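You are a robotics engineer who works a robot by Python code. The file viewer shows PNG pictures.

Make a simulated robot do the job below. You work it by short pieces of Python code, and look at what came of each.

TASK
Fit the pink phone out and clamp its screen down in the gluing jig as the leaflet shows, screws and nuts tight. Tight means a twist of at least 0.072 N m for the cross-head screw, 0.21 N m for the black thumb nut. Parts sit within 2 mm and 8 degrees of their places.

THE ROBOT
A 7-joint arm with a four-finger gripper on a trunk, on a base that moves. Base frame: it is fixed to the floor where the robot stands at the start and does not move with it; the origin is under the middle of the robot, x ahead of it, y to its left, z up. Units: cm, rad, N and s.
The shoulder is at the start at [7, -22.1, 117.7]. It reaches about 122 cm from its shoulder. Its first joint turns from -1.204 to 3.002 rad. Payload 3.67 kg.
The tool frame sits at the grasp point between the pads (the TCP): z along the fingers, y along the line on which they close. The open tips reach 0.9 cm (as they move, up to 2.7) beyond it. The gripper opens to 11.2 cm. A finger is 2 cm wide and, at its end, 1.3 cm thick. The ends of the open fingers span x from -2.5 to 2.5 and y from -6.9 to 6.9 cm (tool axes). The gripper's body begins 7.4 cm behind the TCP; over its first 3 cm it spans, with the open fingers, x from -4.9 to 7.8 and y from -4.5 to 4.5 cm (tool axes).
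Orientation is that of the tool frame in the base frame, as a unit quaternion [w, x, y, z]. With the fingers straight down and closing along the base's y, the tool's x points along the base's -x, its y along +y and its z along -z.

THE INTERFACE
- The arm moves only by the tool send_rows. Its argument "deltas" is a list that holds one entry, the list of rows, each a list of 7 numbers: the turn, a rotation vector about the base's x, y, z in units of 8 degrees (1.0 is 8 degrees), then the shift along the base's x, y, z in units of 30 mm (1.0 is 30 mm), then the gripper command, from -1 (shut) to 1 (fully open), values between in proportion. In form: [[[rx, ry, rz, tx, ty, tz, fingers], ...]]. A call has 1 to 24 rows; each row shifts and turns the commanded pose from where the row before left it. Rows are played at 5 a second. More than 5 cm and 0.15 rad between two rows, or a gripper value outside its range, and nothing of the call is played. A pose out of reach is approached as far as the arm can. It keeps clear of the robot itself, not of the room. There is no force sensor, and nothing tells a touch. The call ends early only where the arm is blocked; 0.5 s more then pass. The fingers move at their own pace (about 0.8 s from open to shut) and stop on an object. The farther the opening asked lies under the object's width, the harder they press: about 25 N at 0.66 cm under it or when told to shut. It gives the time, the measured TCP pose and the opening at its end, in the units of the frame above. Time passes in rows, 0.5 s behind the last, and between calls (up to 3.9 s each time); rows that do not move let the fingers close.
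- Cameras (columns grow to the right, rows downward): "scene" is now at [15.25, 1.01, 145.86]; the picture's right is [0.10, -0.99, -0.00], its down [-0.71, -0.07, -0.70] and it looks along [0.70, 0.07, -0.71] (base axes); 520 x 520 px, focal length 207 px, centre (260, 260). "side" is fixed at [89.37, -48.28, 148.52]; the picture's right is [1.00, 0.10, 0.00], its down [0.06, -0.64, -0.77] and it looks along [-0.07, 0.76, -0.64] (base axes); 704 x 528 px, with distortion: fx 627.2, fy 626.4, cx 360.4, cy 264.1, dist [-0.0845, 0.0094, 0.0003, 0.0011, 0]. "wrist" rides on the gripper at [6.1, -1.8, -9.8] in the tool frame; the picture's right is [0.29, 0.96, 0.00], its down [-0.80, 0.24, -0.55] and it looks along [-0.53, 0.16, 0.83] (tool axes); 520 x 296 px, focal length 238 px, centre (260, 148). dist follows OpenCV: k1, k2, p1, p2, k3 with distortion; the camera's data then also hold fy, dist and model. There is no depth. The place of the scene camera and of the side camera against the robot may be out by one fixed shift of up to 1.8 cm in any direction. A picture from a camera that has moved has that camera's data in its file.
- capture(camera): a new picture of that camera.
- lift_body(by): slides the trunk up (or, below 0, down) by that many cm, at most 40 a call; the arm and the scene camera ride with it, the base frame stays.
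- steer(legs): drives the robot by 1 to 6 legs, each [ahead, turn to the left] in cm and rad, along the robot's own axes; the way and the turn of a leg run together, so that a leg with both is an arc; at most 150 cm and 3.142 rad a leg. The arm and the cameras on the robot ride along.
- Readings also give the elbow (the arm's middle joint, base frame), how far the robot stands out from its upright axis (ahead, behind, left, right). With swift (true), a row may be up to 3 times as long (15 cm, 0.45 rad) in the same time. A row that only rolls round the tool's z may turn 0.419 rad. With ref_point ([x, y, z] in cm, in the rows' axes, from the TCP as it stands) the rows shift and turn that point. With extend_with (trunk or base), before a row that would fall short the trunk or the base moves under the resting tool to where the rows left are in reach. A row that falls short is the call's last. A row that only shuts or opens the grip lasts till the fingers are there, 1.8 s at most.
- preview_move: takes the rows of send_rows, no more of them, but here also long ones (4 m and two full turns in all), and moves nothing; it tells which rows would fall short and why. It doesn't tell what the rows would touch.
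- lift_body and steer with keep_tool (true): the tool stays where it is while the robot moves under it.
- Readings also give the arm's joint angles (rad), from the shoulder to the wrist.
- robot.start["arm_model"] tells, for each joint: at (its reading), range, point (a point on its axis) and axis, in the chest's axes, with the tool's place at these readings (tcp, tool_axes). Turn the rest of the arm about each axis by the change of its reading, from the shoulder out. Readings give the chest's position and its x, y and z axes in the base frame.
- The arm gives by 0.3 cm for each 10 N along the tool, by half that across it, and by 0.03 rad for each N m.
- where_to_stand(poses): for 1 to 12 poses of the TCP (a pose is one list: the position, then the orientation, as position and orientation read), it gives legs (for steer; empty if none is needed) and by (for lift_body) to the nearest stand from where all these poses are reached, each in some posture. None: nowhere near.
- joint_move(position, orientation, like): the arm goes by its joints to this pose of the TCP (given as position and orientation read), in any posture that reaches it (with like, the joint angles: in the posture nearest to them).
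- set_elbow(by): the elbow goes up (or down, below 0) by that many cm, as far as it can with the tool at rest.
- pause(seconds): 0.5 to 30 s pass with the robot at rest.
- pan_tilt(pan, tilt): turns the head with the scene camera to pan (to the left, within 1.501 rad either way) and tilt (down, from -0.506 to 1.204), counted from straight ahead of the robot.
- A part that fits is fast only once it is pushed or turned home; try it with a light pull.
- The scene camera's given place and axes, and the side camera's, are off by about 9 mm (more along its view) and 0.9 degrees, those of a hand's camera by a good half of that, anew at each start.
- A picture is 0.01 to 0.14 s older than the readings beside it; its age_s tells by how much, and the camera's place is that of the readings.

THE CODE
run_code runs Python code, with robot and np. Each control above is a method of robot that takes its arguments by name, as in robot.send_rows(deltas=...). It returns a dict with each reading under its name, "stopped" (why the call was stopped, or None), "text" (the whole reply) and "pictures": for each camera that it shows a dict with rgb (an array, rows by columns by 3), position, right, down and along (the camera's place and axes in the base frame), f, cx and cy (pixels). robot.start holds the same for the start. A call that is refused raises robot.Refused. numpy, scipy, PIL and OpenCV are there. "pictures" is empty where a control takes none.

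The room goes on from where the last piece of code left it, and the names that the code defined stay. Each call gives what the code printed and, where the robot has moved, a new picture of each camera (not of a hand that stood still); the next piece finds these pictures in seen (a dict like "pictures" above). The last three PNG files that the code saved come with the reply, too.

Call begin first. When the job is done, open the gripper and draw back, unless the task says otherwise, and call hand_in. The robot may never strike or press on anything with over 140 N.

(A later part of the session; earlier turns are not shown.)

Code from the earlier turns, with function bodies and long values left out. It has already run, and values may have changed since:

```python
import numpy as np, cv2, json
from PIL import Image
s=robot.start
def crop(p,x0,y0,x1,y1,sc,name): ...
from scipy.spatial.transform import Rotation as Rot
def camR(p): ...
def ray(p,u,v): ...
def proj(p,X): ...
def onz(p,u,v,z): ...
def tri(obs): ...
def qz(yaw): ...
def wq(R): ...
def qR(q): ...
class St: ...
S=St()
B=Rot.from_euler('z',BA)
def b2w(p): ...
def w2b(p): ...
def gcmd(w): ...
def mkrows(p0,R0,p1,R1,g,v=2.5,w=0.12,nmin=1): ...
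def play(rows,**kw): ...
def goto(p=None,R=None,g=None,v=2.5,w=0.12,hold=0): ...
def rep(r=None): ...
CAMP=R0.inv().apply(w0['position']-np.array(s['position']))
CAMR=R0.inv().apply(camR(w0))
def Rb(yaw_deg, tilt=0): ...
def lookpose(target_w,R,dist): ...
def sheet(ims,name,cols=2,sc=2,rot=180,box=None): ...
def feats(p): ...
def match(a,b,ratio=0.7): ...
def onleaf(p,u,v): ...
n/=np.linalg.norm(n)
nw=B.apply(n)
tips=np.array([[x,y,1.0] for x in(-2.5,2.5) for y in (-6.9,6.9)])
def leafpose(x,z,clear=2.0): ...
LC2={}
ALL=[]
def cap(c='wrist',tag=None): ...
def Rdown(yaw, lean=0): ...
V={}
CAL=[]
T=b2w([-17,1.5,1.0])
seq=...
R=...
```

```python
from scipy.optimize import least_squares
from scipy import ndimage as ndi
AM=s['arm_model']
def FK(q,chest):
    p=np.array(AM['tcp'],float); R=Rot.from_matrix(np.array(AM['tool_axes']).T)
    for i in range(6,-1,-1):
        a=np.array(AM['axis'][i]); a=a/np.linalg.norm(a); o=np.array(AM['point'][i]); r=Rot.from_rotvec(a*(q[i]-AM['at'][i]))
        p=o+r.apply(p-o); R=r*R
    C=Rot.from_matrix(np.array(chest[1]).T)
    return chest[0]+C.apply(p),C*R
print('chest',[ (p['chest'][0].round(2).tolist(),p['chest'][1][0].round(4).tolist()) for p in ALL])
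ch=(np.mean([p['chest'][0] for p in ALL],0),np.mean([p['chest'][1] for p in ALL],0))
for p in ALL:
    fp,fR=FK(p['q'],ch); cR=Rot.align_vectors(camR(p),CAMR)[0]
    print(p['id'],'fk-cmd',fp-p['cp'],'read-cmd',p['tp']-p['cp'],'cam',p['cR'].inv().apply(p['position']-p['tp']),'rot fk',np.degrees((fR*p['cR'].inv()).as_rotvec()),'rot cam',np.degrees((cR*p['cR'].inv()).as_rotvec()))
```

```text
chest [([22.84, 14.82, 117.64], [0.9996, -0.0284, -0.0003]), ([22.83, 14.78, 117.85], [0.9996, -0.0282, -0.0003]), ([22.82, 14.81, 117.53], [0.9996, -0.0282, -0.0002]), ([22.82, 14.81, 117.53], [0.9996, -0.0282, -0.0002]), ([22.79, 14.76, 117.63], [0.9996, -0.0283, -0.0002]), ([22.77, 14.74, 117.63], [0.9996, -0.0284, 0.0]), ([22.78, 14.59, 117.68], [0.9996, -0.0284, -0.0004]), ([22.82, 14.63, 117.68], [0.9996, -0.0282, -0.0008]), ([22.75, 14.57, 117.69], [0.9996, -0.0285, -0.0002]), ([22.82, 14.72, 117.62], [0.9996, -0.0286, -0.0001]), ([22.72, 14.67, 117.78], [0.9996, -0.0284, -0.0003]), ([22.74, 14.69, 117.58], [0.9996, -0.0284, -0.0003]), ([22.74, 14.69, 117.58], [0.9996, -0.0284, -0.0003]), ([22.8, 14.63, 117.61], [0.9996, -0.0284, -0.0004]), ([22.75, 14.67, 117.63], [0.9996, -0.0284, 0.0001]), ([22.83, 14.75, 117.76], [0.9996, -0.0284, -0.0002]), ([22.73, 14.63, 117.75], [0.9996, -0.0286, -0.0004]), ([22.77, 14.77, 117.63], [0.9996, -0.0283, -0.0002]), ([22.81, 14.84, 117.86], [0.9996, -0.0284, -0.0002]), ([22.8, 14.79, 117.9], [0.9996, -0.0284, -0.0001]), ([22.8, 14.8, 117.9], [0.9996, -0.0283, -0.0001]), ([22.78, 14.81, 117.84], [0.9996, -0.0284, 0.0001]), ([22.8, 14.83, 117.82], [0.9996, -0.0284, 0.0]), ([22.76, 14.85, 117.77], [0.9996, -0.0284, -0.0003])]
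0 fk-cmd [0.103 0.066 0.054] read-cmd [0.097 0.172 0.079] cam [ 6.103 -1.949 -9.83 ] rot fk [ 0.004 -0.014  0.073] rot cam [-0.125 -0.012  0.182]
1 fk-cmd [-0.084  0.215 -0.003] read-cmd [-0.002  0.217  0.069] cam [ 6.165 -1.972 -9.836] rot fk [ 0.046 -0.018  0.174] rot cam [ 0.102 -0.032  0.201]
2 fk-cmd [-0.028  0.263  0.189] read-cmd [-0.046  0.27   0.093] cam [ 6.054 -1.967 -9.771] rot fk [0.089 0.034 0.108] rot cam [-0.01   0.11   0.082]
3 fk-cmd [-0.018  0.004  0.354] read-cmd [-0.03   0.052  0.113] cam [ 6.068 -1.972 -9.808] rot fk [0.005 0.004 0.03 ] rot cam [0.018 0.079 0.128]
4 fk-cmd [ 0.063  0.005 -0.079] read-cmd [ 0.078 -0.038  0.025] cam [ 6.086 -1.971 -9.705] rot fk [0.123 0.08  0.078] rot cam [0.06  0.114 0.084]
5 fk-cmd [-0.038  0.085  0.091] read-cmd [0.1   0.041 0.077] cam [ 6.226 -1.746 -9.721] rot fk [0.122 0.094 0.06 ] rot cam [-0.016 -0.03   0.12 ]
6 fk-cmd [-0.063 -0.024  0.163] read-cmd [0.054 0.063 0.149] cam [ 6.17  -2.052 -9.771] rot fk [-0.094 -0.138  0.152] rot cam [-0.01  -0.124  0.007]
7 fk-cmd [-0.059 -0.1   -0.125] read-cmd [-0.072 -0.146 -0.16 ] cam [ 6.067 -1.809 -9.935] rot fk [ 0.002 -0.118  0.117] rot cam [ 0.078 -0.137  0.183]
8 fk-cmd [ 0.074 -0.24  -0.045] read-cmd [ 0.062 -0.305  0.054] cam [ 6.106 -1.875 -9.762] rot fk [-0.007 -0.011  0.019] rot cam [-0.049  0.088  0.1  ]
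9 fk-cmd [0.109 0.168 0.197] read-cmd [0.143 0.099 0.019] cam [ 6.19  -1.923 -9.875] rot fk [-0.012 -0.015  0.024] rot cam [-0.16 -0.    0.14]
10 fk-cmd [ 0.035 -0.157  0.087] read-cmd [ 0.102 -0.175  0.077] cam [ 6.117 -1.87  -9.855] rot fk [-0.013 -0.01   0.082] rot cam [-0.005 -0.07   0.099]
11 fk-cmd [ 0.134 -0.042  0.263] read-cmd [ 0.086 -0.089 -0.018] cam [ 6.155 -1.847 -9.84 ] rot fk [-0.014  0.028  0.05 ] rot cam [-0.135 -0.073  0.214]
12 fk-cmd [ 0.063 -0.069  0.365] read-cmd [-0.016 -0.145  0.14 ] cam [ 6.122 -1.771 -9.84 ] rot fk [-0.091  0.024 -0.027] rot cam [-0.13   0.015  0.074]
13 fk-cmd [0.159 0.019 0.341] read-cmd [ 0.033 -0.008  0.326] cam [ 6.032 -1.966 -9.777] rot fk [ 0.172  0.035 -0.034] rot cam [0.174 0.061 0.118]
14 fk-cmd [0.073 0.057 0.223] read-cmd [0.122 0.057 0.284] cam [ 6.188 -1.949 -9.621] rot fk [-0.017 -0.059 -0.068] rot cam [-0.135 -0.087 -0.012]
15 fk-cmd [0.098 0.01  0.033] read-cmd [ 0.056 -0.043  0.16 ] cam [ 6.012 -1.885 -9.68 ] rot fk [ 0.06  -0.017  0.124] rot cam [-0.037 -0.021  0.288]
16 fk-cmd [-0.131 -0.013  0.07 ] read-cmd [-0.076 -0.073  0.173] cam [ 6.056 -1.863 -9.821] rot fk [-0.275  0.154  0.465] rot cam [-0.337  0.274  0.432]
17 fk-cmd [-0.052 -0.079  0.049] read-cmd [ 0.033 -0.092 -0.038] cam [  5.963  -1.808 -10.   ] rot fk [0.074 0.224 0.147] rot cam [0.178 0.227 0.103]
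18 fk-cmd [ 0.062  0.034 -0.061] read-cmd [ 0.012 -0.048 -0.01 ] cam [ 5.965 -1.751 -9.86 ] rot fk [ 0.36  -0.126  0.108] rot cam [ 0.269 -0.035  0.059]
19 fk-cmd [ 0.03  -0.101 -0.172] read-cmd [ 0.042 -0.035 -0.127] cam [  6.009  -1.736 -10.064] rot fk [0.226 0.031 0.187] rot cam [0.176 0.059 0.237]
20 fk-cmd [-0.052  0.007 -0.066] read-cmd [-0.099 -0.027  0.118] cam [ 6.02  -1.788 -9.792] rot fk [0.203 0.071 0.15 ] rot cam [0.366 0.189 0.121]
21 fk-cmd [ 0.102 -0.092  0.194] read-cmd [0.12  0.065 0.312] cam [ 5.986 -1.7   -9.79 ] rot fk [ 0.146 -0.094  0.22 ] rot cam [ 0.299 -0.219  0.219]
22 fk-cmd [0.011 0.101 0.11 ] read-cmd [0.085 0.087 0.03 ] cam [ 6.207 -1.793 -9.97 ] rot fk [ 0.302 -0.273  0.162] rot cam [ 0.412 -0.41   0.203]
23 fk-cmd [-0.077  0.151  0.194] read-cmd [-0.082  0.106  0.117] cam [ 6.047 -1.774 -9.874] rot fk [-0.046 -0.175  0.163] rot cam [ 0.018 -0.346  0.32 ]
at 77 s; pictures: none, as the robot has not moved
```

```python
# work in bench coordinates from now on
class Cal: pass
K=Cal(); K.t=np.array([6.1,-1.85,-9.8]); K.R=Rot.from_matrix(CAMR.T); K.f=238.4; K.c=np.array([259.5,147.5]); K.k1=0.0
def toolpose(p,src='cmd'):
    if src=='cmd': tp,tR=p['cp'],p['cR']
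    elif src=='fk': tp,tR=FK(p['q'],ch)
    elif src=='read': tp,tR=p['tp'],p['tR']
    elif src=='mix': tp,tR=p['cp'],p['tR']
    return w2b(tp),B.inv()*tR
def campose(p,src='cmd',dev=None,K=K):
    tp,tR=toolpose(p,src)
    if dev is None: dev=p.get('dev')
    if dev is not None: tp=tp+dev[:3]; tR=Rot.from_rotvec(dev[3:])*tR
    return tp+tR.apply(K.t),(tR*K.R).as_matrix()
def pj(cp,X,K=K):
    o,M=cp; c=(np.asarray(X,float)-o)@M; x=c[...,:2]/c[...,2:3]
    x=x*(1+K.k1*(x**2).sum(-1,keepdims=True))
    return K.c+K.f*x
def unpj(cp,uv,z,K=K):
    o,M=cp; x=(np.array(uv,float)-K.c)/K.f; x=x/(1+K.k1*(x@x)); d=M@np.r_[x,1]; return o+d*(z-o[2])/d[2]
def gray(p):
    if 'g' not in p: p['g']=p['rgb'].astype(np.float32).mean(2)
    return p['g']
def blobs(p):
    g=gray(p); cl=cv2.morphologyEx(g,cv2.MORPH_CLOSE,cv2.getStructuringElement(cv2.MORPH_ELLIPSE,(13,13)))
    d=(cl-g)/(cl+1); lab,n=ndi.label(d>0.3); out=[]
    for i,sl in enumerate(ndi.find_objects(lab)):
        m=lab==i+1; a=m.sum(); h,w_=sl[0].stop-sl[0].start,sl[1].stop-sl[1].start
        if 4<=a<90 and max(h,w_)<=12 and max(h,w_)/min(h,w_)<2.1 and a>0.55*h*w_:
            m2=ndi.binary_dilation(m,iterations=1); ww=np.clip(d-0.1,0,0.45)*m2
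            yy,xx=np.nonzero(m2); out.append(((ww[yy,xx]*xx).sum()/ww.sum(),(ww[yy,xx]*yy).sum()/ww.sum(),a))
    return np.array(out)
p=V['stops']; cp=campose(p)
H0=np.array([unpj(cp,(390-(x-780)/3,260-y/3),1.0) for x,y in [(1049,132),(1038,218),(1025,310),(1306,187),(1309,277),(1310,373)]])
print(H0)
views=CAL+[V['stops']]
obs=[]
for vi,p in enumerate(views):
    b=blobs(p); uv=pj(campose(p),H0)
    best=None
    for bb in b:
      for u0 in uv:
        sh=bb[:2]-u0
        if np.linalg.norm(sh)>22: continue
        D=np.linalg.norm((uv+sh)[:,None]-b[None,:,:2],axis=2); sc_=np.minimum(D.min(1),6).sum()
        if best is None or sc_<best[0]: best=(sc_,D,sh)
    D=best[1]; k=0
    for j in range(6):
        if D[j].min()<5: obs.append((vi,j,b[D[j].argmin(),:2])); k+=1
    print(vi,k,best[2],best[0])
def BA_(src,sp=0.06,sr=0.002,fitf=False):
    nv=len(views)
    def un(x):
        k=Cal(); k.t=x[:3]; k.R=Rot.from_matrix(CAMR.T)*Rot.from_rotvec(x[3:6]); k.f=238.4+x[6]; k.c=np.array([259.5,147.5]); k.k1=x[7]
        return k,x[8:26].reshape(6,3),x[26:].reshape(nv,6)
    def res(x):
        k,H,dv=un(x); cps=[campose(p,src,dv[i],k) for i,p in enumerate(views)]
        r=np.array([pj(cps[vi],H[j],k)-uv for vi,j,uv in obs]).ravel()/0.2
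        return np.r_[r,dv[:,:3].ravel()/sp,dv[:,3:].ravel()/sr,x[6]/(3 if fitf else 1e-3),x[7]/(0.03 if fitf else 1e-5)]
    x0=np.r_[6.1,-1.85,-9.8,0,0,0,0,0,H0.ravel(),np.zeros(6*nv)]
    o=least_squares(res,x0,loss='soft_l1',x_scale='jac'); k,H,dv=un(o.x)
    cov=np.linalg.inv(o.jac.T@o.jac)
    print(src,'cost',o.cost,'px',np.std(o.fun[:2*len(obs)])*0.2,'cal',o.x[:3],np.degrees(o.x[3:6]),o.x[6:8],'sd',np.sqrt(np.diag(cov))[:8],'dev',dv[:,:3].std(0),np.degrees(dv[:,3:].std(0)))
    return k,H,dv
for src in ['cmd','fk','read','mix']: out=BA_(src)
out=BA_('mix',fitf=True); print(out[1]); print(out[2][:,:3])
```

```text
[[-21.652   7.913   1.   ]
 [-21.867   5.283   1.   ]
 [-22.119   2.62    1.   ]
 [-14.304   6.215   1.   ]
 [-14.325   3.558   1.   ]
 [-14.405   0.879   1.   ]]
0 6 [1.168 3.462] 3.687165602866327
1 6 [1.309 1.758] 3.1485506552362432
2 6 [ 0.428 -1.736] 4.378364943472792
3 6 [-1.54   0.789] 2.193574574256968
4 6 [-3.435  0.808] 1.9816408076325498
5 6 [-0.251 -0.161] 2.899600986007481
6 6 [-3.328  2.297] 2.191023126699416
7 6 [-4.154  4.697] 2.6588785773122696
8 6 [-2.829  1.975] 2.126805165392173
9 6 [-2.291  3.794] 4.164804440864833
10 6 [-0.992  3.588] 8.699955916025125
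11 6 [1.622 2.916] 7.626320625344077
12 6 [0.84  1.166] 3.2518070020444885
13 6 [-0.567 -0.769] 1.0743848792927375
cmd cost 26.431061437470532 px 0.05204658688808681 cal [ 6.079 -1.809 -9.938] [ 0.224  0.197 -0.741] [-0. -0.] sd [0.144 0.09  0.238 0.002 0.004 0.006 0.001 0.   ] dev [0.052 0.06  0.091] [0.031 0.023 0.071]
fk cost 20.411555185085984 px 0.037249878820548726 cal [  6.198  -1.834 -10.024] [ 0.294  0.215 -0.579] [ 0. -0.] sd [0.137 0.084 0.22  0.002 0.004 0.006 0.001 0.   ] dev [0.04  0.056 0.094] [0.032 0.02  0.028]
read cost 14.02053109799787 px 0.039493028151867726 cal [ 6.07  -1.772 -9.849] [ 0.197  0.166 -0.471] [-0.  0.] sd [0.137 0.082 0.226 0.002 0.004 0.006 0.001 0.   ] dev [0.02  0.052 0.059] [0.024 0.021 0.04 ]
mix cost 22.824694998406677 px 0.04473040705015984 cal [ 6.058 -1.846 -9.92 ] [ 0.175  0.317 -0.719] [-0. -0.] sd [0.145 0.087 0.24  0.002 0.004 0.006 0.001 0.   ] dev [0.057 0.054 0.088] [0.023 0.023 0.033]
mix cost 22.726618533363535 px 0.04517342357390651 cal [ 6.047 -1.842 -9.905] [ 0.178  0.315 -0.71 ] [-0.689 -0.005] sd [0.148 0.087 0.249 0.002 0.004 0.006 1.707 0.022] dev [0.057 0.053 0.088] [0.023 0.024 0.032]
[[-21.774   7.615   1.424]
 [-21.969   5.02    1.422]
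 [-22.168   2.422   1.425]
 [-14.537   6.029   1.432]
 [-14.561   3.427   1.435]
 [-14.585   0.823   1.438]]
[[ 0.099 -0.025 -0.087]
 [ 0.059 -0.049  0.046]
 [ 0.023  0.02   0.127]
 [-0.027  0.034  0.034]
 [-0.027  0.082  0.   ]
 [-0.065 -0.099  0.011]
 [ 0.04   0.005 -0.047]
 [ 0.033 -0.011 -0.173]
 [ 0.049 -0.005 -0.16 ]
 [-0.036 -0.117 -0.017]
 [ 0.038  0.009  0.136]
 [-0.031  0.069  0.053]
 [-0.113  0.014  0.02 ]
 [-0.062  0.011 -0.035]]
at 77 s; pictures: none, as the robot has not moved
```

```python
goto(b2w([-8,0,16]),Rb(-180))
JV=[]
for (tx,ty),yaw,tilt,d in [((9,0),-180,-15,19),((9,0),-260,-5,18),((9,0),-100,-5,18),((0,0),-100,-20,26),((0,0),-180,-20,26),((-9,0),-180,-15,19),((-9,0),-260,-5,18),((-9,0),-100,-5,18),((-9,0),0,-10,18),((0,0),0,-20,26),((9,0),0,-10,18)]:
    R=Rb(yaw,tilt); p=lookpose(b2w([tx,ty+1,1.3]),R,d)
    if w2b(p)[2]<8: p=p+[0,0,8-w2b(p)[2]]
    goto(p,R,hold=3); JV.append(cap(tag='jig'))
rep()
goto(b2w([9,15,14]),Rb(0))
GV=[]
for wd in [11.2,9,7,5,3,2,1,0]:
    goto(g=gcmd(wd),hold=4); GV.append(cap(tag='grip')); print(wd,S.last['grip_width'])
sheet(JV,'a.png',cols=3,sc=1.5,rot=0,box=(90,0,440,270))
sheet(GV,'b.png',cols=2,sc=1.5,rot=0)
```

```text
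t 114.1 b [10.147 -1.61   8.23 ] err [ 0.232 -0.085  0.23 ] rerr [-0.13  -0.342  0.284] grip 11.18 q [1.792, 0.576, 1.145, 1.957, 1.765, 1.351, -2.358]
11.2 11.18
9 9.01
7 6.99
5 4.99
3 3.01
2 2.01
1 1.0
0 0.0
at 127 s; pictures: scene, wrist, side, a.png, b.png
```

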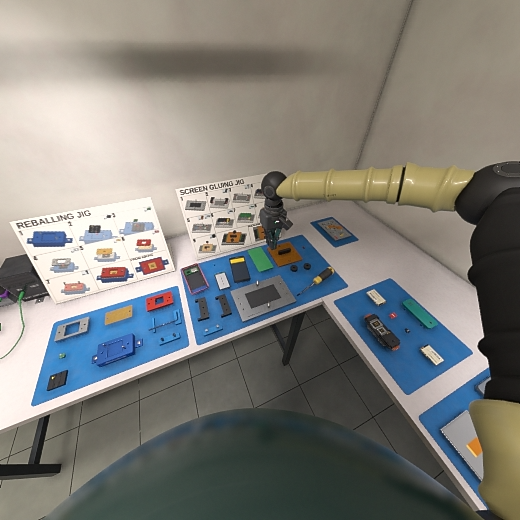

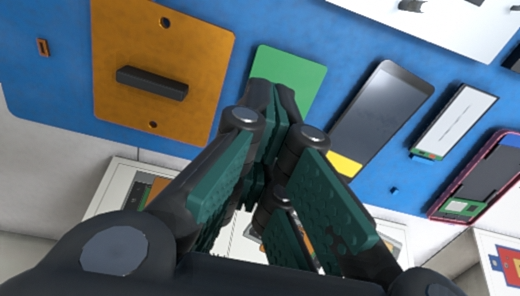

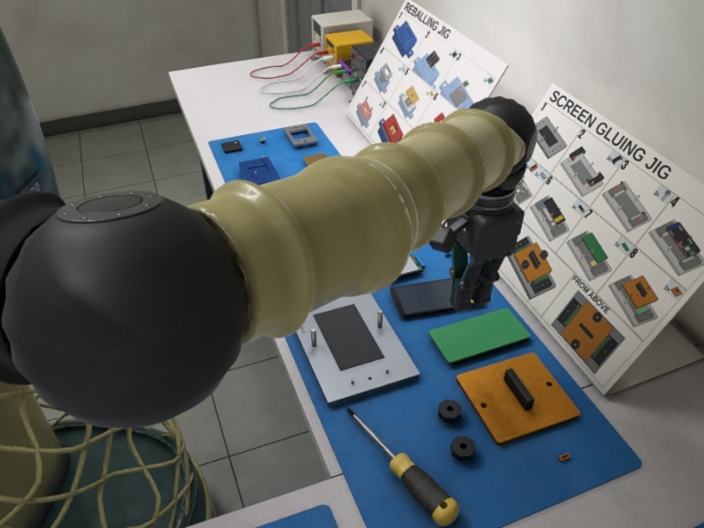

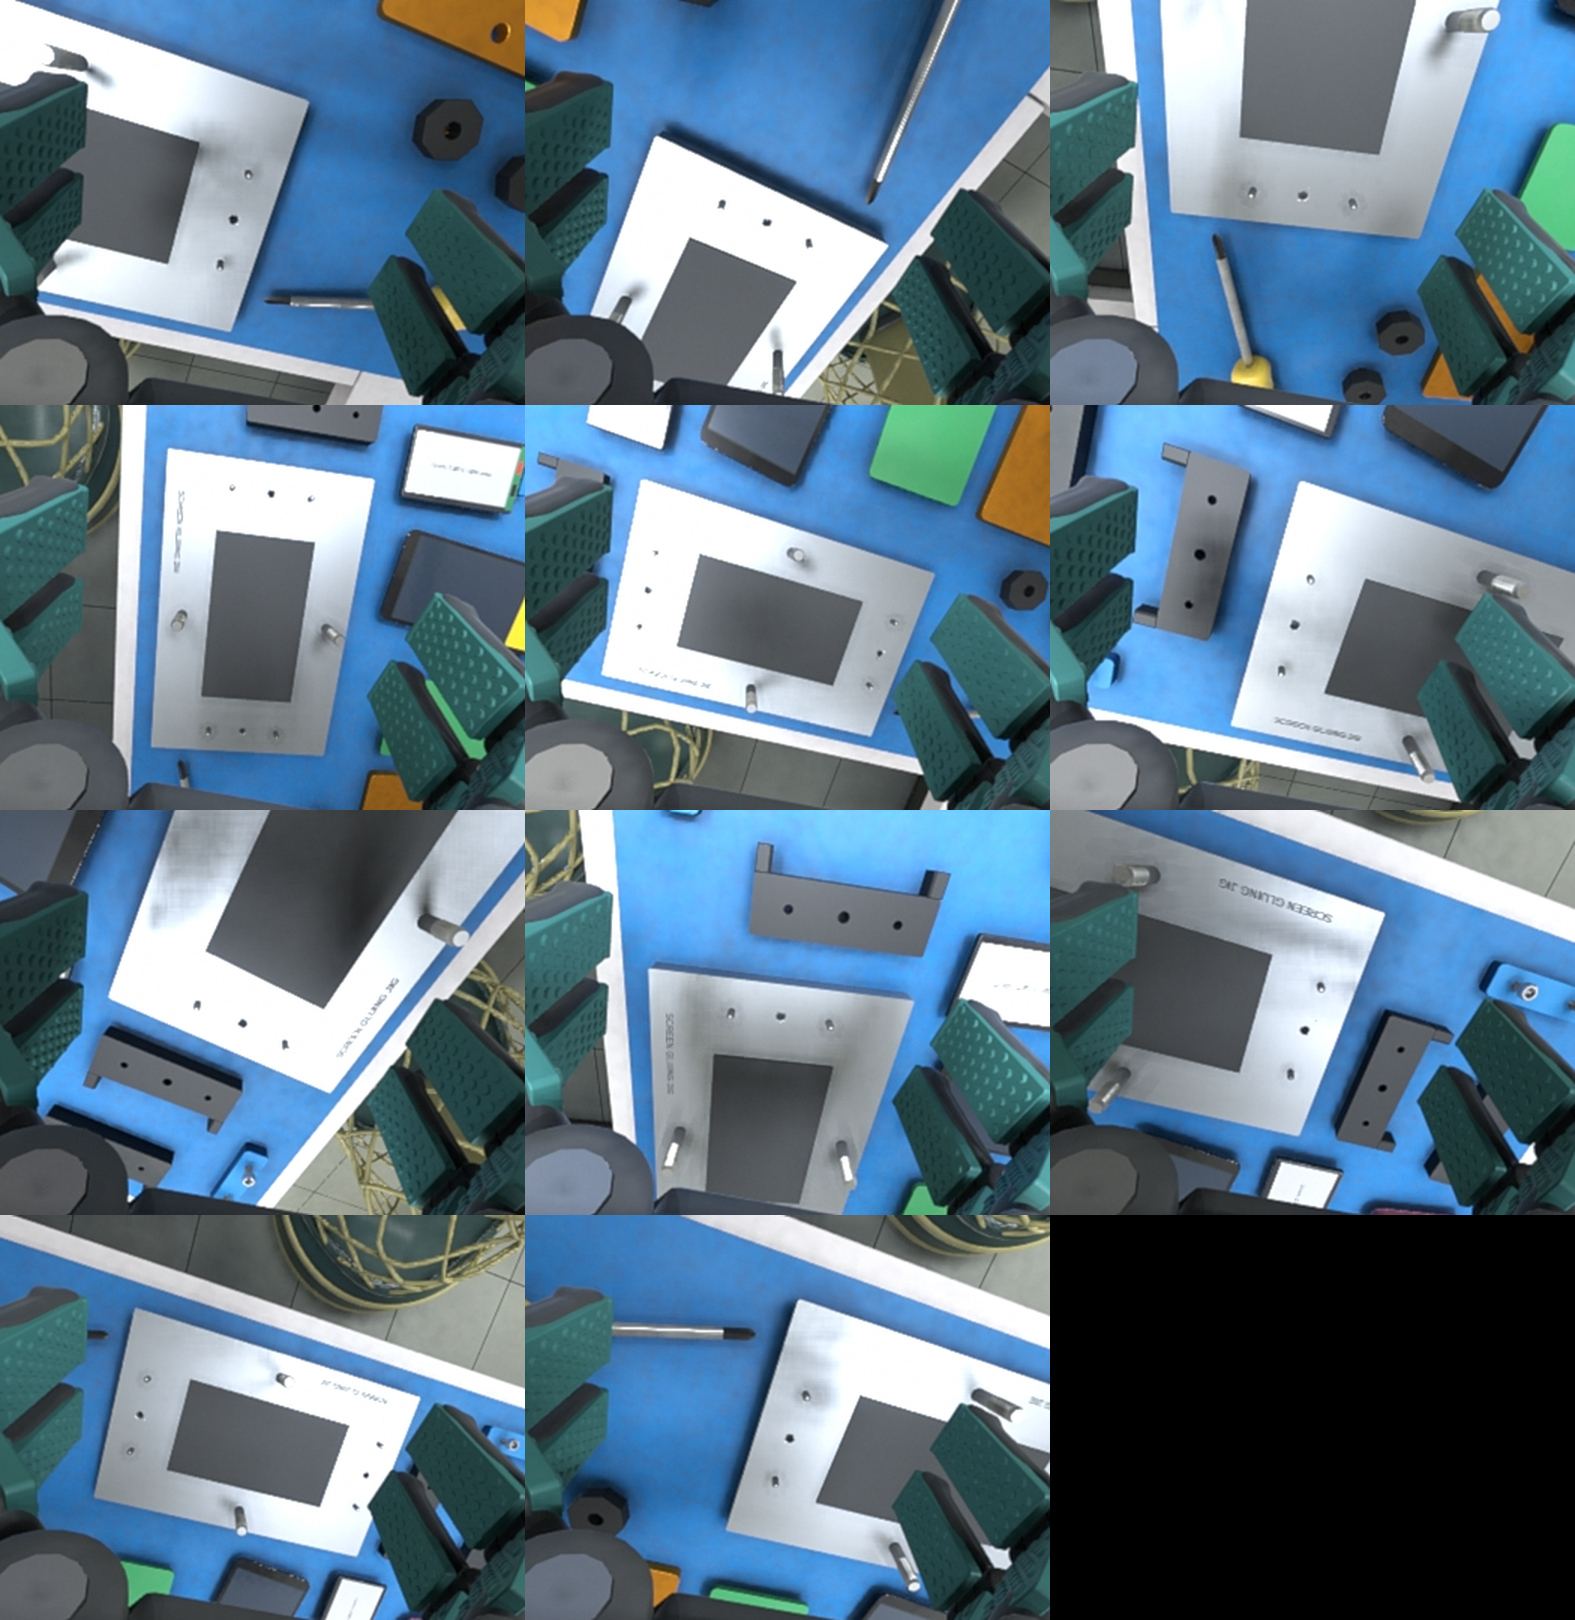

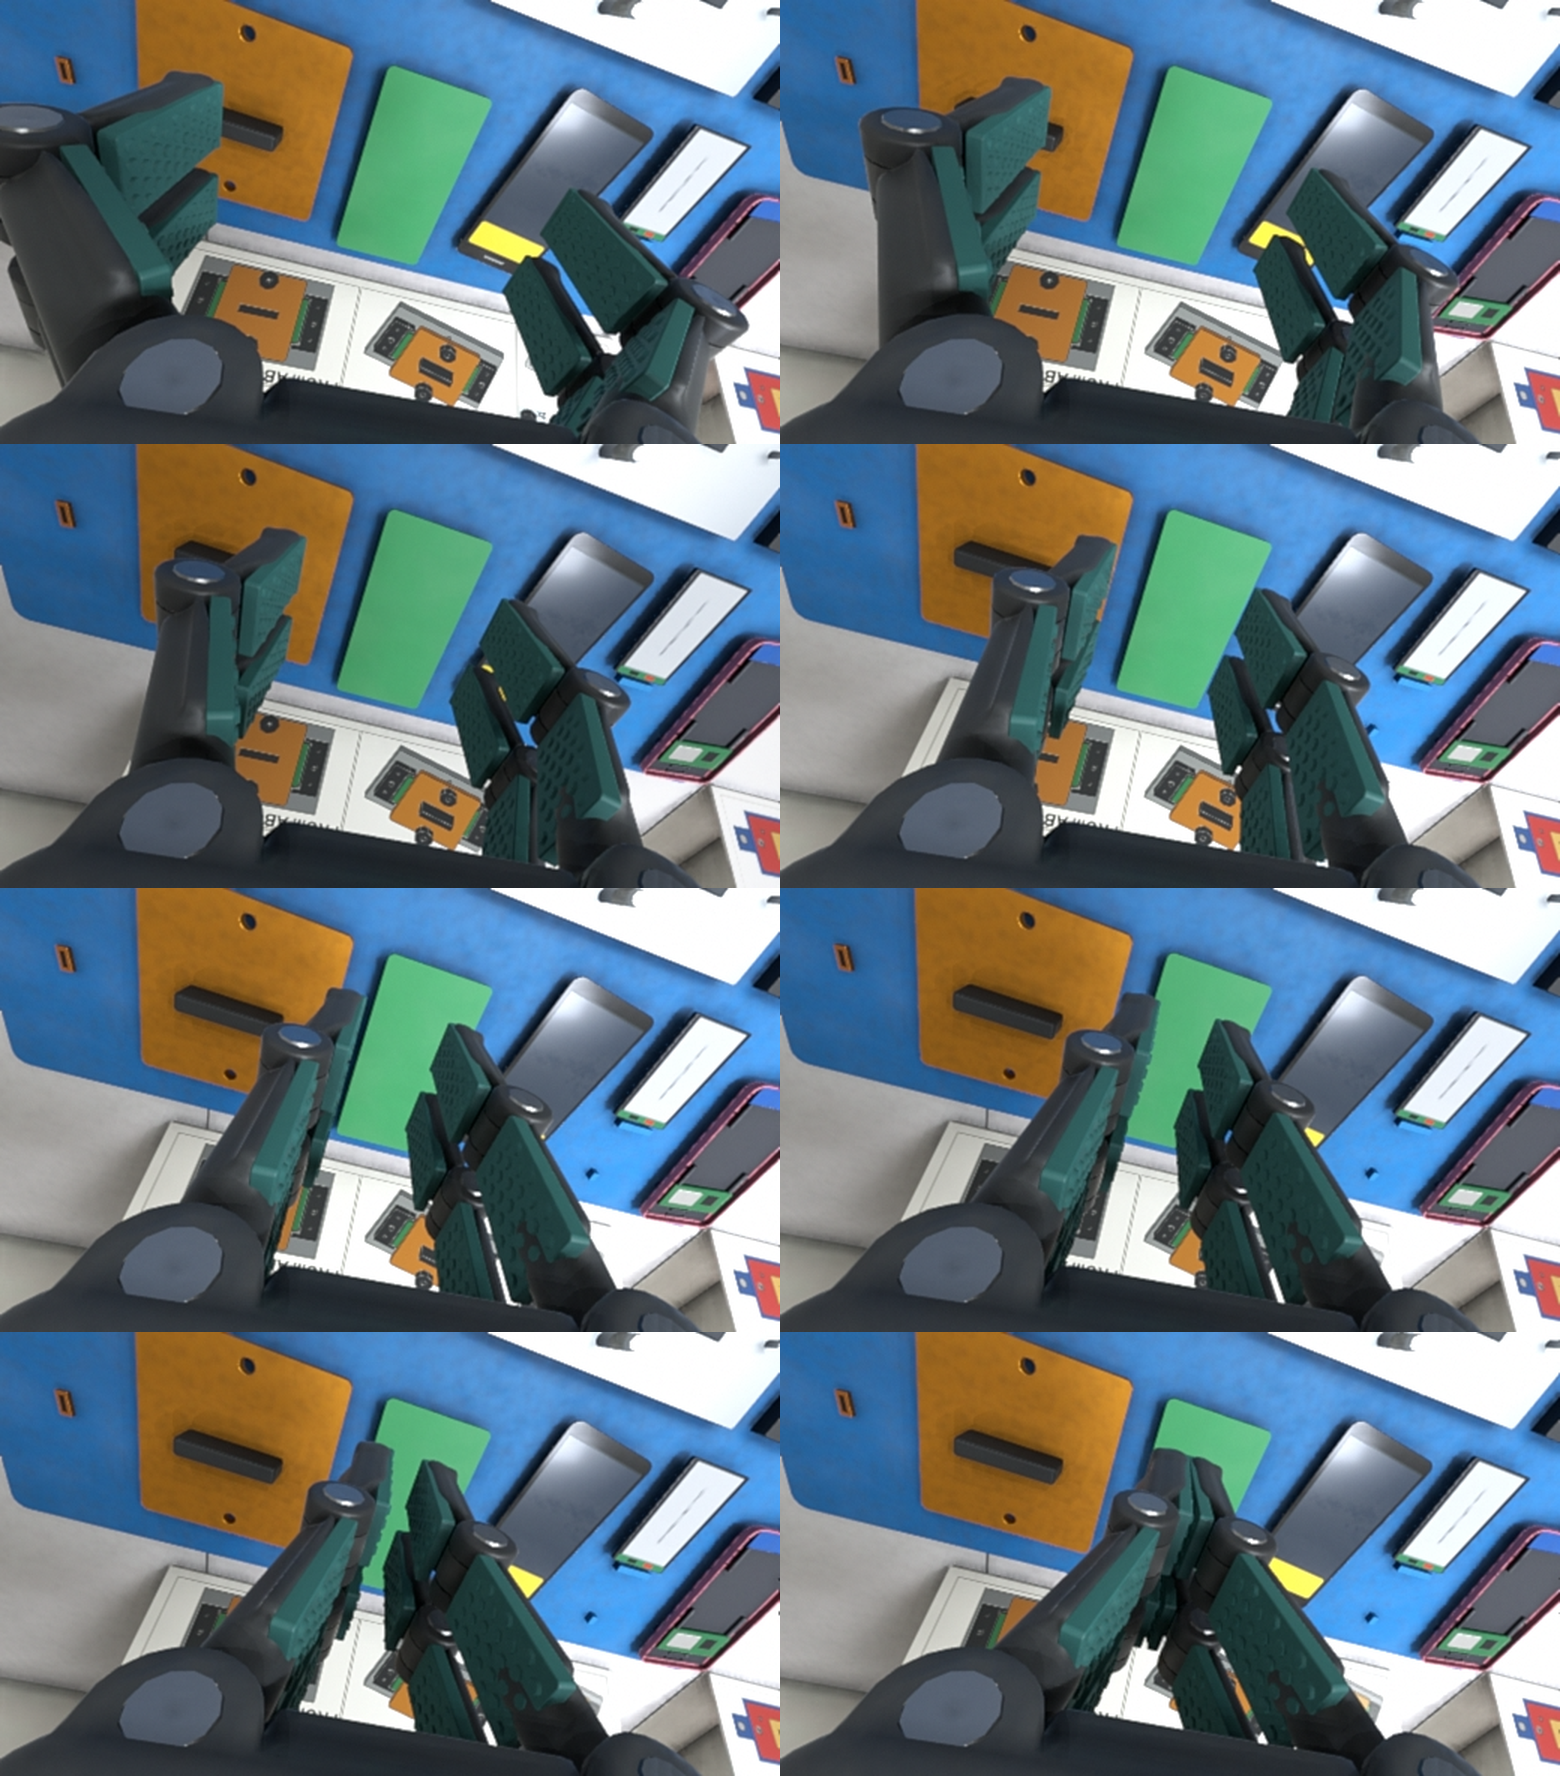

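```python
k,H,dv=BA_('read'); K.t=k.t; K.R=k.R
def fimg(p):
    if 'f32' not in p: p['f32']=p['rgb'].astype(np.float32)
    return p['f32']
def samp(im,uv):
    sh=uv.shape[:-1]; u=uv.reshape(-1,2)
    o=np.stack([ndi.map_coordinates(im[...,c],[u[:,1],u[:,0]],order=1,mode='nearest') for c in range(im.shape[2])],-1)
    return o.reshape(*sh,im.shape[2])
def edge_meas(p,uv,uv2,rng=3,mask=None,thr=12,pol=None,near=0.0):
    t=uv2-uv; t/=np.linalg.norm(t,axis=1,keepdims=True)+1e-12; n=np.c_[-t[:,1],t[:,0]]
    ss=np.arange(-rng-1,rng+1.01,0.25)
    P=uv[:,None,None]+ss[None,:,None,None]*n[:,None,None]+np.array([-1,0,1.])[None,None,:,None]*t[:,None,None]
    pr=samp(fimg(p),P).mean(2)
    gr=ndi.gaussian_filter1d(pr,2.0,axis=1,order=1,mode='nearest')*4
    if pol is None: gm=np.linalg.norm(gr,axis=2)
    else:
        pol=np.array(pol,float); gm=np.maximum((gr*(pol[:,None,:] if pol.ndim==2 else pol)).sum(2),0)
    wgt=gm*np.exp(-near*(ss/rng)**2); wgt[:,:4]=0; wgt[:,-4:]=0
    pk=np.zeros_like(gm,bool); pk[:,1:-1]=(gm[:,1:-1]>=gm[:,:-2])&(gm[:,1:-1]>gm[:,2:]); wgt=wgt*pk
    i=np.clip(wgt.argmax(1),1,len(ss)-2); a=np.arange(len(uv)); y0,y1,y2=gm[a,i-1],gm[a,i],gm[a,i+1]
    off=ss[i]+0.25*np.clip(0.5*(y0-y2)/(y0-2*y1+y2-1e-9),-1,1)
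    ok=(wgt.max(1)>0)&(y1>thr)&(uv[:,0]>3)&(uv[:,0]<p['rgb'].shape[1]-4)&(uv[:,1]>3)&(uv[:,1]<p['rgb'].shape[0]-4)
    if mask is not None:
        ui=np.clip(uv.round().astype(int),0,[mask.shape[1]-1,mask.shape[0]-1]); ok&=mask[ui[:,1],ui[:,0]]>0
    return uv+off[:,None]*n,n,ok
def seg(a,b,n=8,m=0.08):
    a=np.array(a,float);b=np.array(b,float); t=np.linspace(m,1-m,n)[:,None]; return a+(b-a)*t, np.tile((b-a)/np.linalg.norm(b-a),(n,1))
def cat(L): return np.vstack([l[0] for l in L]),np.vstack([l[1] for l in L])
def rect(x0,x1,y0,y1,z,n=8,m=0.08,sides='0123'):
    c=[(x0,y0,z),(x1,y0,z),(x1,y1,z),(x0,y1,z)]; return cat([seg(c[int(i)],c[(int(i)+1)%4],n,m) for i in sides])
def circ(x,y,z,r,n=12):
    a=np.arange(n)*2*np.pi/n; return np.c_[x+r*np.cos(a),y+r*np.sin(a),np.full(n,z)],np.c_[-np.sin(a),np.cos(a),np.zeros(n)]
def place(E,x,y,z,th):
    R=Rot.from_euler('z',np.radians(th)); return R.apply(E[0])+[x,y,z],R.apply(E[1])
mask_open=np.full((296,520),255,np.uint8)
cv2.fillPoly(mask_open,[np.array([[0,63],[60,66],[110,43],[153,49],[152,152],[122,200],[160,208],[183,246],[366,264],[328,192],[350,164],[356,150],[378,119],[405,128],[456,178],[503,200],[503,296],[0,296]])],0)
cp=campose(V['jig'],'read')
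for x,y in [(228,209),(537,213),(539,385),(218,379),(644,136),(666,484),(86,473),(152,291),(607,299)]: print(unpj(cp,(389.5-x/3,259.5-y/3),1.4))
```

```text
read cost 14.02053109799787 px 0.039493028151867726 cal [ 6.07  -1.772 -9.849] [ 0.197  0.166 -0.471] [-0.  0.] sd [0.137 0.082 0.226 0.002 0.004 0.006 0.001 0.   ] dev [0.02  0.052 0.059] [0.024 0.021 0.04 ]
[-6.379  4.634  1.4  ]
[5.731 4.603 1.4  ]
[ 5.603 -2.179  1.4  ]
[-6.368 -2.09   1.4  ]
[10.115  7.918  1.4  ]
[10.092 -5.738  1.4  ]
[-10.961  -5.589   1.4  ]
[-9.099  1.277  1.4  ]
[8.299 1.157 1.4  ]
at 127 s; pictures: none, as the robot has not moved
```

```python
def jigE(j):
    x,y,z,th,a,b,c,d,dz=j
    return place(cat([rect(-a,a,-b,b,0,12,0.04),rect(-c,c,-d,d,dz,10,0.06)]),x,y,z,th)
J=np.array([-0.4,1.2,1.4,-0.4,10.5,6.8,6.0,3.4,0.0])
allv=CAL+[V[k] for k in ['stops','jig','screen','batt','green']]+JV
for p in allv: p.pop('dev',None)
hobs=[(allv.index(views[vi]) if False else [id(a) for a in allv].index(id(views[vi])),j,uv) for vi,j,uv in obs]
nv=len(allv)
def un(x):
    k=Cal(); k.t=x[:3]; k.R=Rot.from_matrix(CAMR.T)*Rot.from_rotvec(x[3:6]); k.f=238.4+x[6]; k.c=np.array([259.5,147.5]); k.k1=x[7]
    return k,x[8:26].reshape(6,3),x[26:35],x[35:].reshape(nv,6)
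x=np.r_[K.t,(Rot.from_matrix(CAMR.T).inv()*K.R).as_rotvec(),0,0,H.ravel(),J,np.zeros(6*nv)]
TP=[toolpose(p,'read') for p in allv]
def cpd(i,d,k):
    tp,tR=TP[i]; tR=Rot.from_rotvec(d[3:])*tR; return tp+d[:3]+tR.apply(k.t),(tR*k.R).as_matrix()
from scipy.sparse import lil_matrix
for it,rng in enumerate([5,3,2]):
    k,H,J,dv=un(x); E=jigE(J); M=[]
    for i,p in enumerate(allv):
        cp=cpd(i,dv[i],k); c=(E[0]-cp[0])@cp[1]
        # into the shape the picture gets brighter for the outer edge, darker for the pad
        pol=np.r_[np.tile([-1,-0.3,0],(48,1)),np.tile([.58,.58,.58],(40,1))]
        m,n,ok=edge_meas(p,pj(cp,E[0],k),pj(cp,E[0]+0.01*E[1],k),rng,mask_open,pol=pol); ok&=c[:,2]>3
        M.append((m[ok],n[ok],np.nonzero(ok)[0]))
    def res(x):
        k,H,J,dv=un(x); cps=[cpd(i,dv[i],k) for i in range(nv)]; E=jigE(J)
        r=np.array([pj(cps[vi],H[j],k)-uv for vi,j,uv in hobs]).ravel()/0.1
        re=[((pj(cps[i],E[0][ix],k)-m)*n).sum(1)/0.35 for i,(m,n,ix) in enumerate(M)]
        return np.r_[r,np.concatenate(re),dv[:,:3].ravel()/0.06,dv[:,3:].ravel()/0.001,x[6]/0.3,x[7]/0.02]
    o=least_squares(res,x,loss='cauchy',x_scale='jac',max_nfev=25); x=o.x
    k,H,J,dv=un(x); ne=sum(len(m[0]) for m in M)
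    print(ne,'med',np.median(np.abs(o.fun[2*len(hobs):2*len(hobs)+ne]))*0.35,'cal',x[:3],np.degrees(x[3:6]),x[6:8],'J',J,'dev',dv[:,:3].std(0),np.degrees(dv[:,3:].std(0)))
print(np.sqrt(np.diag(np.linalg.inv(o.jac.T@o.jac)))[:8]); print(H)
for i,p in enumerate(allv): print(p['id'],'true-read',dv[i,:3],'true-cmd',TP[i][0]+dv[i,:3]-w2b(p['cp']),'true-fk',TP[i][0]+dv[i,:3]-toolpose(p,'fk')[0],'true-cam',TP[i][0]+dv[i,:3]-w2b(p['position']-p['tR'].apply([6.1,-1.85,-9.82])))
```

```text
1202 med 0.09602229948377908 cal [ 6.074 -1.771 -9.844] [ 0.205  0.179 -0.552] [-0.074  0.001] J [-0.416  1.185  1.451 -0.354 10.518  6.815  5.994  3.397  0.079] dev [0.032 0.063 0.06 ] [0.02  0.047 0.064]
1190 med 0.09124856306100229 cal [ 6.119 -1.821 -9.898] [ 0.172  0.262 -0.628] [-0.06   0.003] J [-0.399  1.18   1.488 -0.282 10.526  6.826  5.997  3.403  0.08 ] dev [0.037 0.059 0.062] [0.06  0.103 0.073]
1189 med 0.08973338418348081 cal [ 6.119 -1.821 -9.898] [ 0.173  0.261 -0.628] [-0.057  0.002] J [-0.399  1.18   1.487 -0.281 10.527  6.826  5.997  3.403  0.08 ] dev [0.037 0.059 0.062] [0.06  0.104 0.072]
[0.034 0.024 0.102 0.001 0.001 0.001 0.275 0.001]
[[-21.739   7.64    1.496]
 [-21.94    5.047   1.495]
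 [-22.144   2.45    1.5  ]
 [-14.502   6.047   1.495]
 [-14.529   3.444   1.497]
 [-14.557   0.837   1.499]]
11 true-read [ 0.018 -0.022  0.069] true-cmd [0.137 0.013 0.051] true-fk [ 0.037 -0.087 -0.213] true-cam [0.    0.034 0.049]
12 true-read [-0.018  0.073  0.045] true-cmd [ 0.103 -0.008  0.185] true-fk [ 0.013 -0.032 -0.18 ] true-cam [0.047 0.119 0.043]
13 true-read [ 0.043  0.059 -0.026] true-cmd [0.066 0.085 0.3  ] true-fk [ 0.009 -0.066 -0.042] true-cam [-0.041  0.006  0.035]
14 true-read [-0.027 -0.053 -0.042] true-cmd [-0.021  0.082  0.242] true-fk [-0.005 -0.009  0.019] true-cam [-0.06   0.035  0.155]
15 true-read [-0.034  0.059 -0.028] true-cmd [0.03  0.089 0.132] true-fk [-0.007 -0.003  0.098] true-cam [-0.12   0.085  0.112]
16 true-read [-0.02   0.003 -0.043] true-cmd [ 0.009 -0.099  0.131] true-fk [0.058 0.023 0.061] true-cam [-0.09   0.059 -0.021]
17 true-read [-0.004  0.     0.088] true-cmd [ 0.093 -0.013  0.051] true-fk [0.047 0.07  0.002] true-cam [-0.097  0.064 -0.071]
18 true-read [ 0.008 -0.018 -0.045] true-cmd [ 0.056 -0.029 -0.055] true-fk [ 0.058 -0.1    0.006] true-cam [-0.091  0.089 -0.067]
19 true-read [ 0.018 -0.058  0.072] true-cmd [ 0.069 -0.037 -0.055] true-fk [-0.035 -0.017  0.117] true-cam [-0.075  0.075 -0.101]
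20 true-read [-0.005 -0.02  -0.005] true-cmd [-0.026 -0.12   0.113] true-fk [ 0.004 -0.078  0.178] true-cam [-0.033  0.053  0.021]
21 true-read [ 0.05  -0.117 -0.04 ] true-cmd [0.047 0.02  0.272] true-fk [-0.082 -0.029  0.078] true-cam [0.007 0.054 0.004]
22 true-read [ 0.008 -0.006  0.166] true-cmd [-0.03   0.109  0.196] true-fk [0.054 0.053 0.087] true-cam [-0.101  0.003  0.024]
23 true-read [-0.008  0.069  0.063] true-cmd [-0.141  0.045  0.18 ] true-fk [ 0.029  0.044 -0.014] true-cam [0.022 0.129 0.042]
9 true-read [-0.007 -0.094  0.057] true-cmd [-0.028  0.079  0.076] true-fk [ 0.071 -0.096 -0.121] true-cam [-0.047  0.02  -0.027]
8 true-read [ 0.001  0.021 -0.02 ] true-cmd [ 0.3   -0.064  0.034] true-fk [ 0.053 -0.02   0.08 ] true-cam [-0.018  0.09   0.036]
2 true-read [0.041 0.062 0.013] true-cmd [-0.219  0.145  0.106] true-fk [ 0.027  0.049 -0.083] true-cam [-0.061  0.093  0.066]
1 true-read [ 0.011 -0.038  0.014] true-cmd [-0.182  0.06   0.083] true-fk [0.047 0.036 0.086] true-cam [-0.064  0.068 -0.032]
3 true-read [-0.001 -0.017  0.08 ] true-cmd [-0.061 -0.019  0.193] true-fk [-0.049 -0.005 -0.161] true-cam [-0.104  0.014  0.094]
24 true-read [ 0.09  -0.013 -0.014] true-cmd [0.228 0.266 0.259] true-fk [ 0.093  0.112 -0.032] true-cam [ 0.047  0.046 -0.022]
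25 true-read [-0.074  0.015 -0.023] true-cmd [0.065 0.043 0.047] true-fk [ 0.005  0.028 -0.094] true-cam [-0.032  0.176 -0.012]
26 true-read [ 0.053 -0.029 -0.011] true-cmd [0.219 0.09  0.109] true-fk [ 0.026  0.012 -0.103] true-cam [ 0.131 -0.008  0.059]
27 true-read [-0.032  0.037  0.01 ] true-cmd [ 0.11   0.025 -0.119] true-fk [ 0.013  0.051 -0.165] true-cam [-0.097  0.11   0.116]
28 true-read [-0.032  0.128 -0.123] true-cmd [ 0.051 -0.028  0.018] true-fk [-0.036  0.093 -0.095] true-cam [-0.157  0.108 -0.079]
29 true-read [ 0.091 -0.021  0.024] true-cmd [0.239 0.122 0.017] true-fk [-0.041  0.018 -0.103] true-cam [-0.103  0.138  0.133]
30 true-read [-0.062  0.059  0.036] true-cmd [ 0.152 -0.071  0.126] true-fk [ 0.03   0.026 -0.172] true-cam [-0.047  0.083 -0.032]
31 true-read [-0.024  0.043  0.095] true-cmd [ 0.253 -0.037  0.105] true-fk [ 0.053 -0.019 -0.144] true-cam [-0.088  0.126  0.076]
32 true-read [-0.004  0.038 -0.104] true-cmd [0.213 0.01  0.066] true-fk [ 0.013 -0.034 -0.098] true-cam [0.052 0.191 0.077]
33 true-read [ 0.014 -0.141 -0.061] true-cmd [ 0.322 -0.295  0.21 ] true-fk [ 0.139 -0.047 -0.042] true-cam [-0.102  0.017  0.002]
34 true-read [-0.004 -0.059 -0.042] true-cmd [ 0.227 -0.144  0.188] true-fk [ 0.089  0.047 -0.03 ] true-cam [ 0.    -0.025  0.038]
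at 127 s; pictures: none, as the robot has not moved
```

```python
K.t=k.t.copy(); K.R=k.R; K.f=238.4; K.k1=0.0
for i,p in enumerate(allv): p['dev']=dv[i].copy()
HS=H.copy(); JP=J.copy()
def CP(p): return campose(p,'read')
def j2b(P): return Rot.from_euler('z',np.radians(JP[3])).apply(P)+JP[:3]
def b2j(P): return Rot.from_euler('z',-np.radians(JP[3])).apply(np.array(P,float)-JP[:3])
def ortho(p,cx,cy,z,hw,hh,ppc=60,th=0,grid=1.0,marks=None):
    xs=np.arange(-hw,hw,1/ppc)+0.5/ppc; ys=np.arange(hh,-hh,-1/ppc)-0.5/ppc; X,Y=np.meshgrid(xs,ys)
    R=Rot.from_euler('z',np.radians(th)); P=R.apply(np.stack([X,Y,0*X],-1).reshape(-1,3))+[cx,cy,z]
    uv=pj(CP(p),P).reshape(*X.shape,2).astype(np.float32)
    im=cv2.remap(p['rgb'],uv[...,0],uv[...,1],cv2.INTER_CUBIC)
    if grid:
        for gx in np.arange(np.ceil(-hw/grid),hw/grid):
            for gy in np.arange(np.ceil(-hh/grid),hh/grid):
                c=(int(round((gx*grid+hw)*ppc-0.5)),int(round((hh-gy*grid)*ppc-0.5))); cv2.drawMarker(im,c,(255,0,0) if gx==0 and gy==0 else (255,255,0),cv2.MARKER_CROSS,7 if gx==0 and gy==0 else 3,1)
    return im
def zoom(p,X,half=30,sc=8,E=None,cp=None,col=(255,0,0)):
    cp=cp or CP(p); c=pj(cp,X) if len(X)==3 else np.array(X,float); x0,y0=int(round(c[0]))-half,int(round(c[1]))-half
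    M=np.array([[sc,0,(0.5-x0)*sc-0.5],[0,sc,(0.5-y0)*sc-0.5]]); im=cv2.warpAffine(p['rgb'],M,(int(2*half*sc),int(2*half*sc)),flags=cv2.INTER_CUBIC)
    if E is not None:
        for q in np.atleast_2d(pj(cp,E)):
            a=M@np.r_[q,1]
            if np.abs(a).max()<1e4: cv2.circle(im,(int(round(a[0]*8)),int(round(a[1]*8))),8,col,-1,cv2.LINE_AA,3)
    return im
def tile(ims,name,cols=3):
    Hh=max(i.shape[0] for i in ims); W=max(i.shape[1] for i in ims); o=np.zeros((Hh*((len(ims)+cols-1)//cols),W*cols,3),np.uint8)
    for k_,i in enumerate(ims): o[Hh*(k_//cols):Hh*(k_//cols)+i.shape[0],W*(k_%cols):W*(k_%cols)+i.shape[1]]=i
    Image.fromarray(o).save(name)
ims=[]
for i in [5,6,7,8]: ims.append(ortho(JV[i],*j2b([-8.7,0,0]),1.5,3.6,100,JP[3]))
for i in [0,1,2,10]: ims.append(ortho(JV[i],*j2b([8.7,0,0]),1.5,3.6,100,JP[3]))
tile(ims,'a.png',4)
ims=[]
for i in [0,2,5,6,7,8,10,3]:
    for sy in (1,-1):
        u=pj(CP(JV[i]),j2b([0,5*sy,1.2]))
        if 10<u[0]<510 and 8<u[1]<290 and mask_open[int(u[1]),int(u[0])]:
            E=j2b([[0,5*sy,z] for z in np.arange(0,3.1,0.5)]); ims.append(zoom(JV[i],j2b([0,5*sy,1.2]),28,7,E))
tile(ims,'b.png',4)
tile([cv2.resize(GV[i]['rgb'][40:220,a:a+130],None,fx=4,fy=4,interpolation=cv2.INTER_CUBIC) for i,a in [(0,60),(0,310),(2,130),(2,280),(4,200),(6,220)]],'c.png',3)
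```

```text
at 127 s; pictures: a.png, b.png, c.png
```

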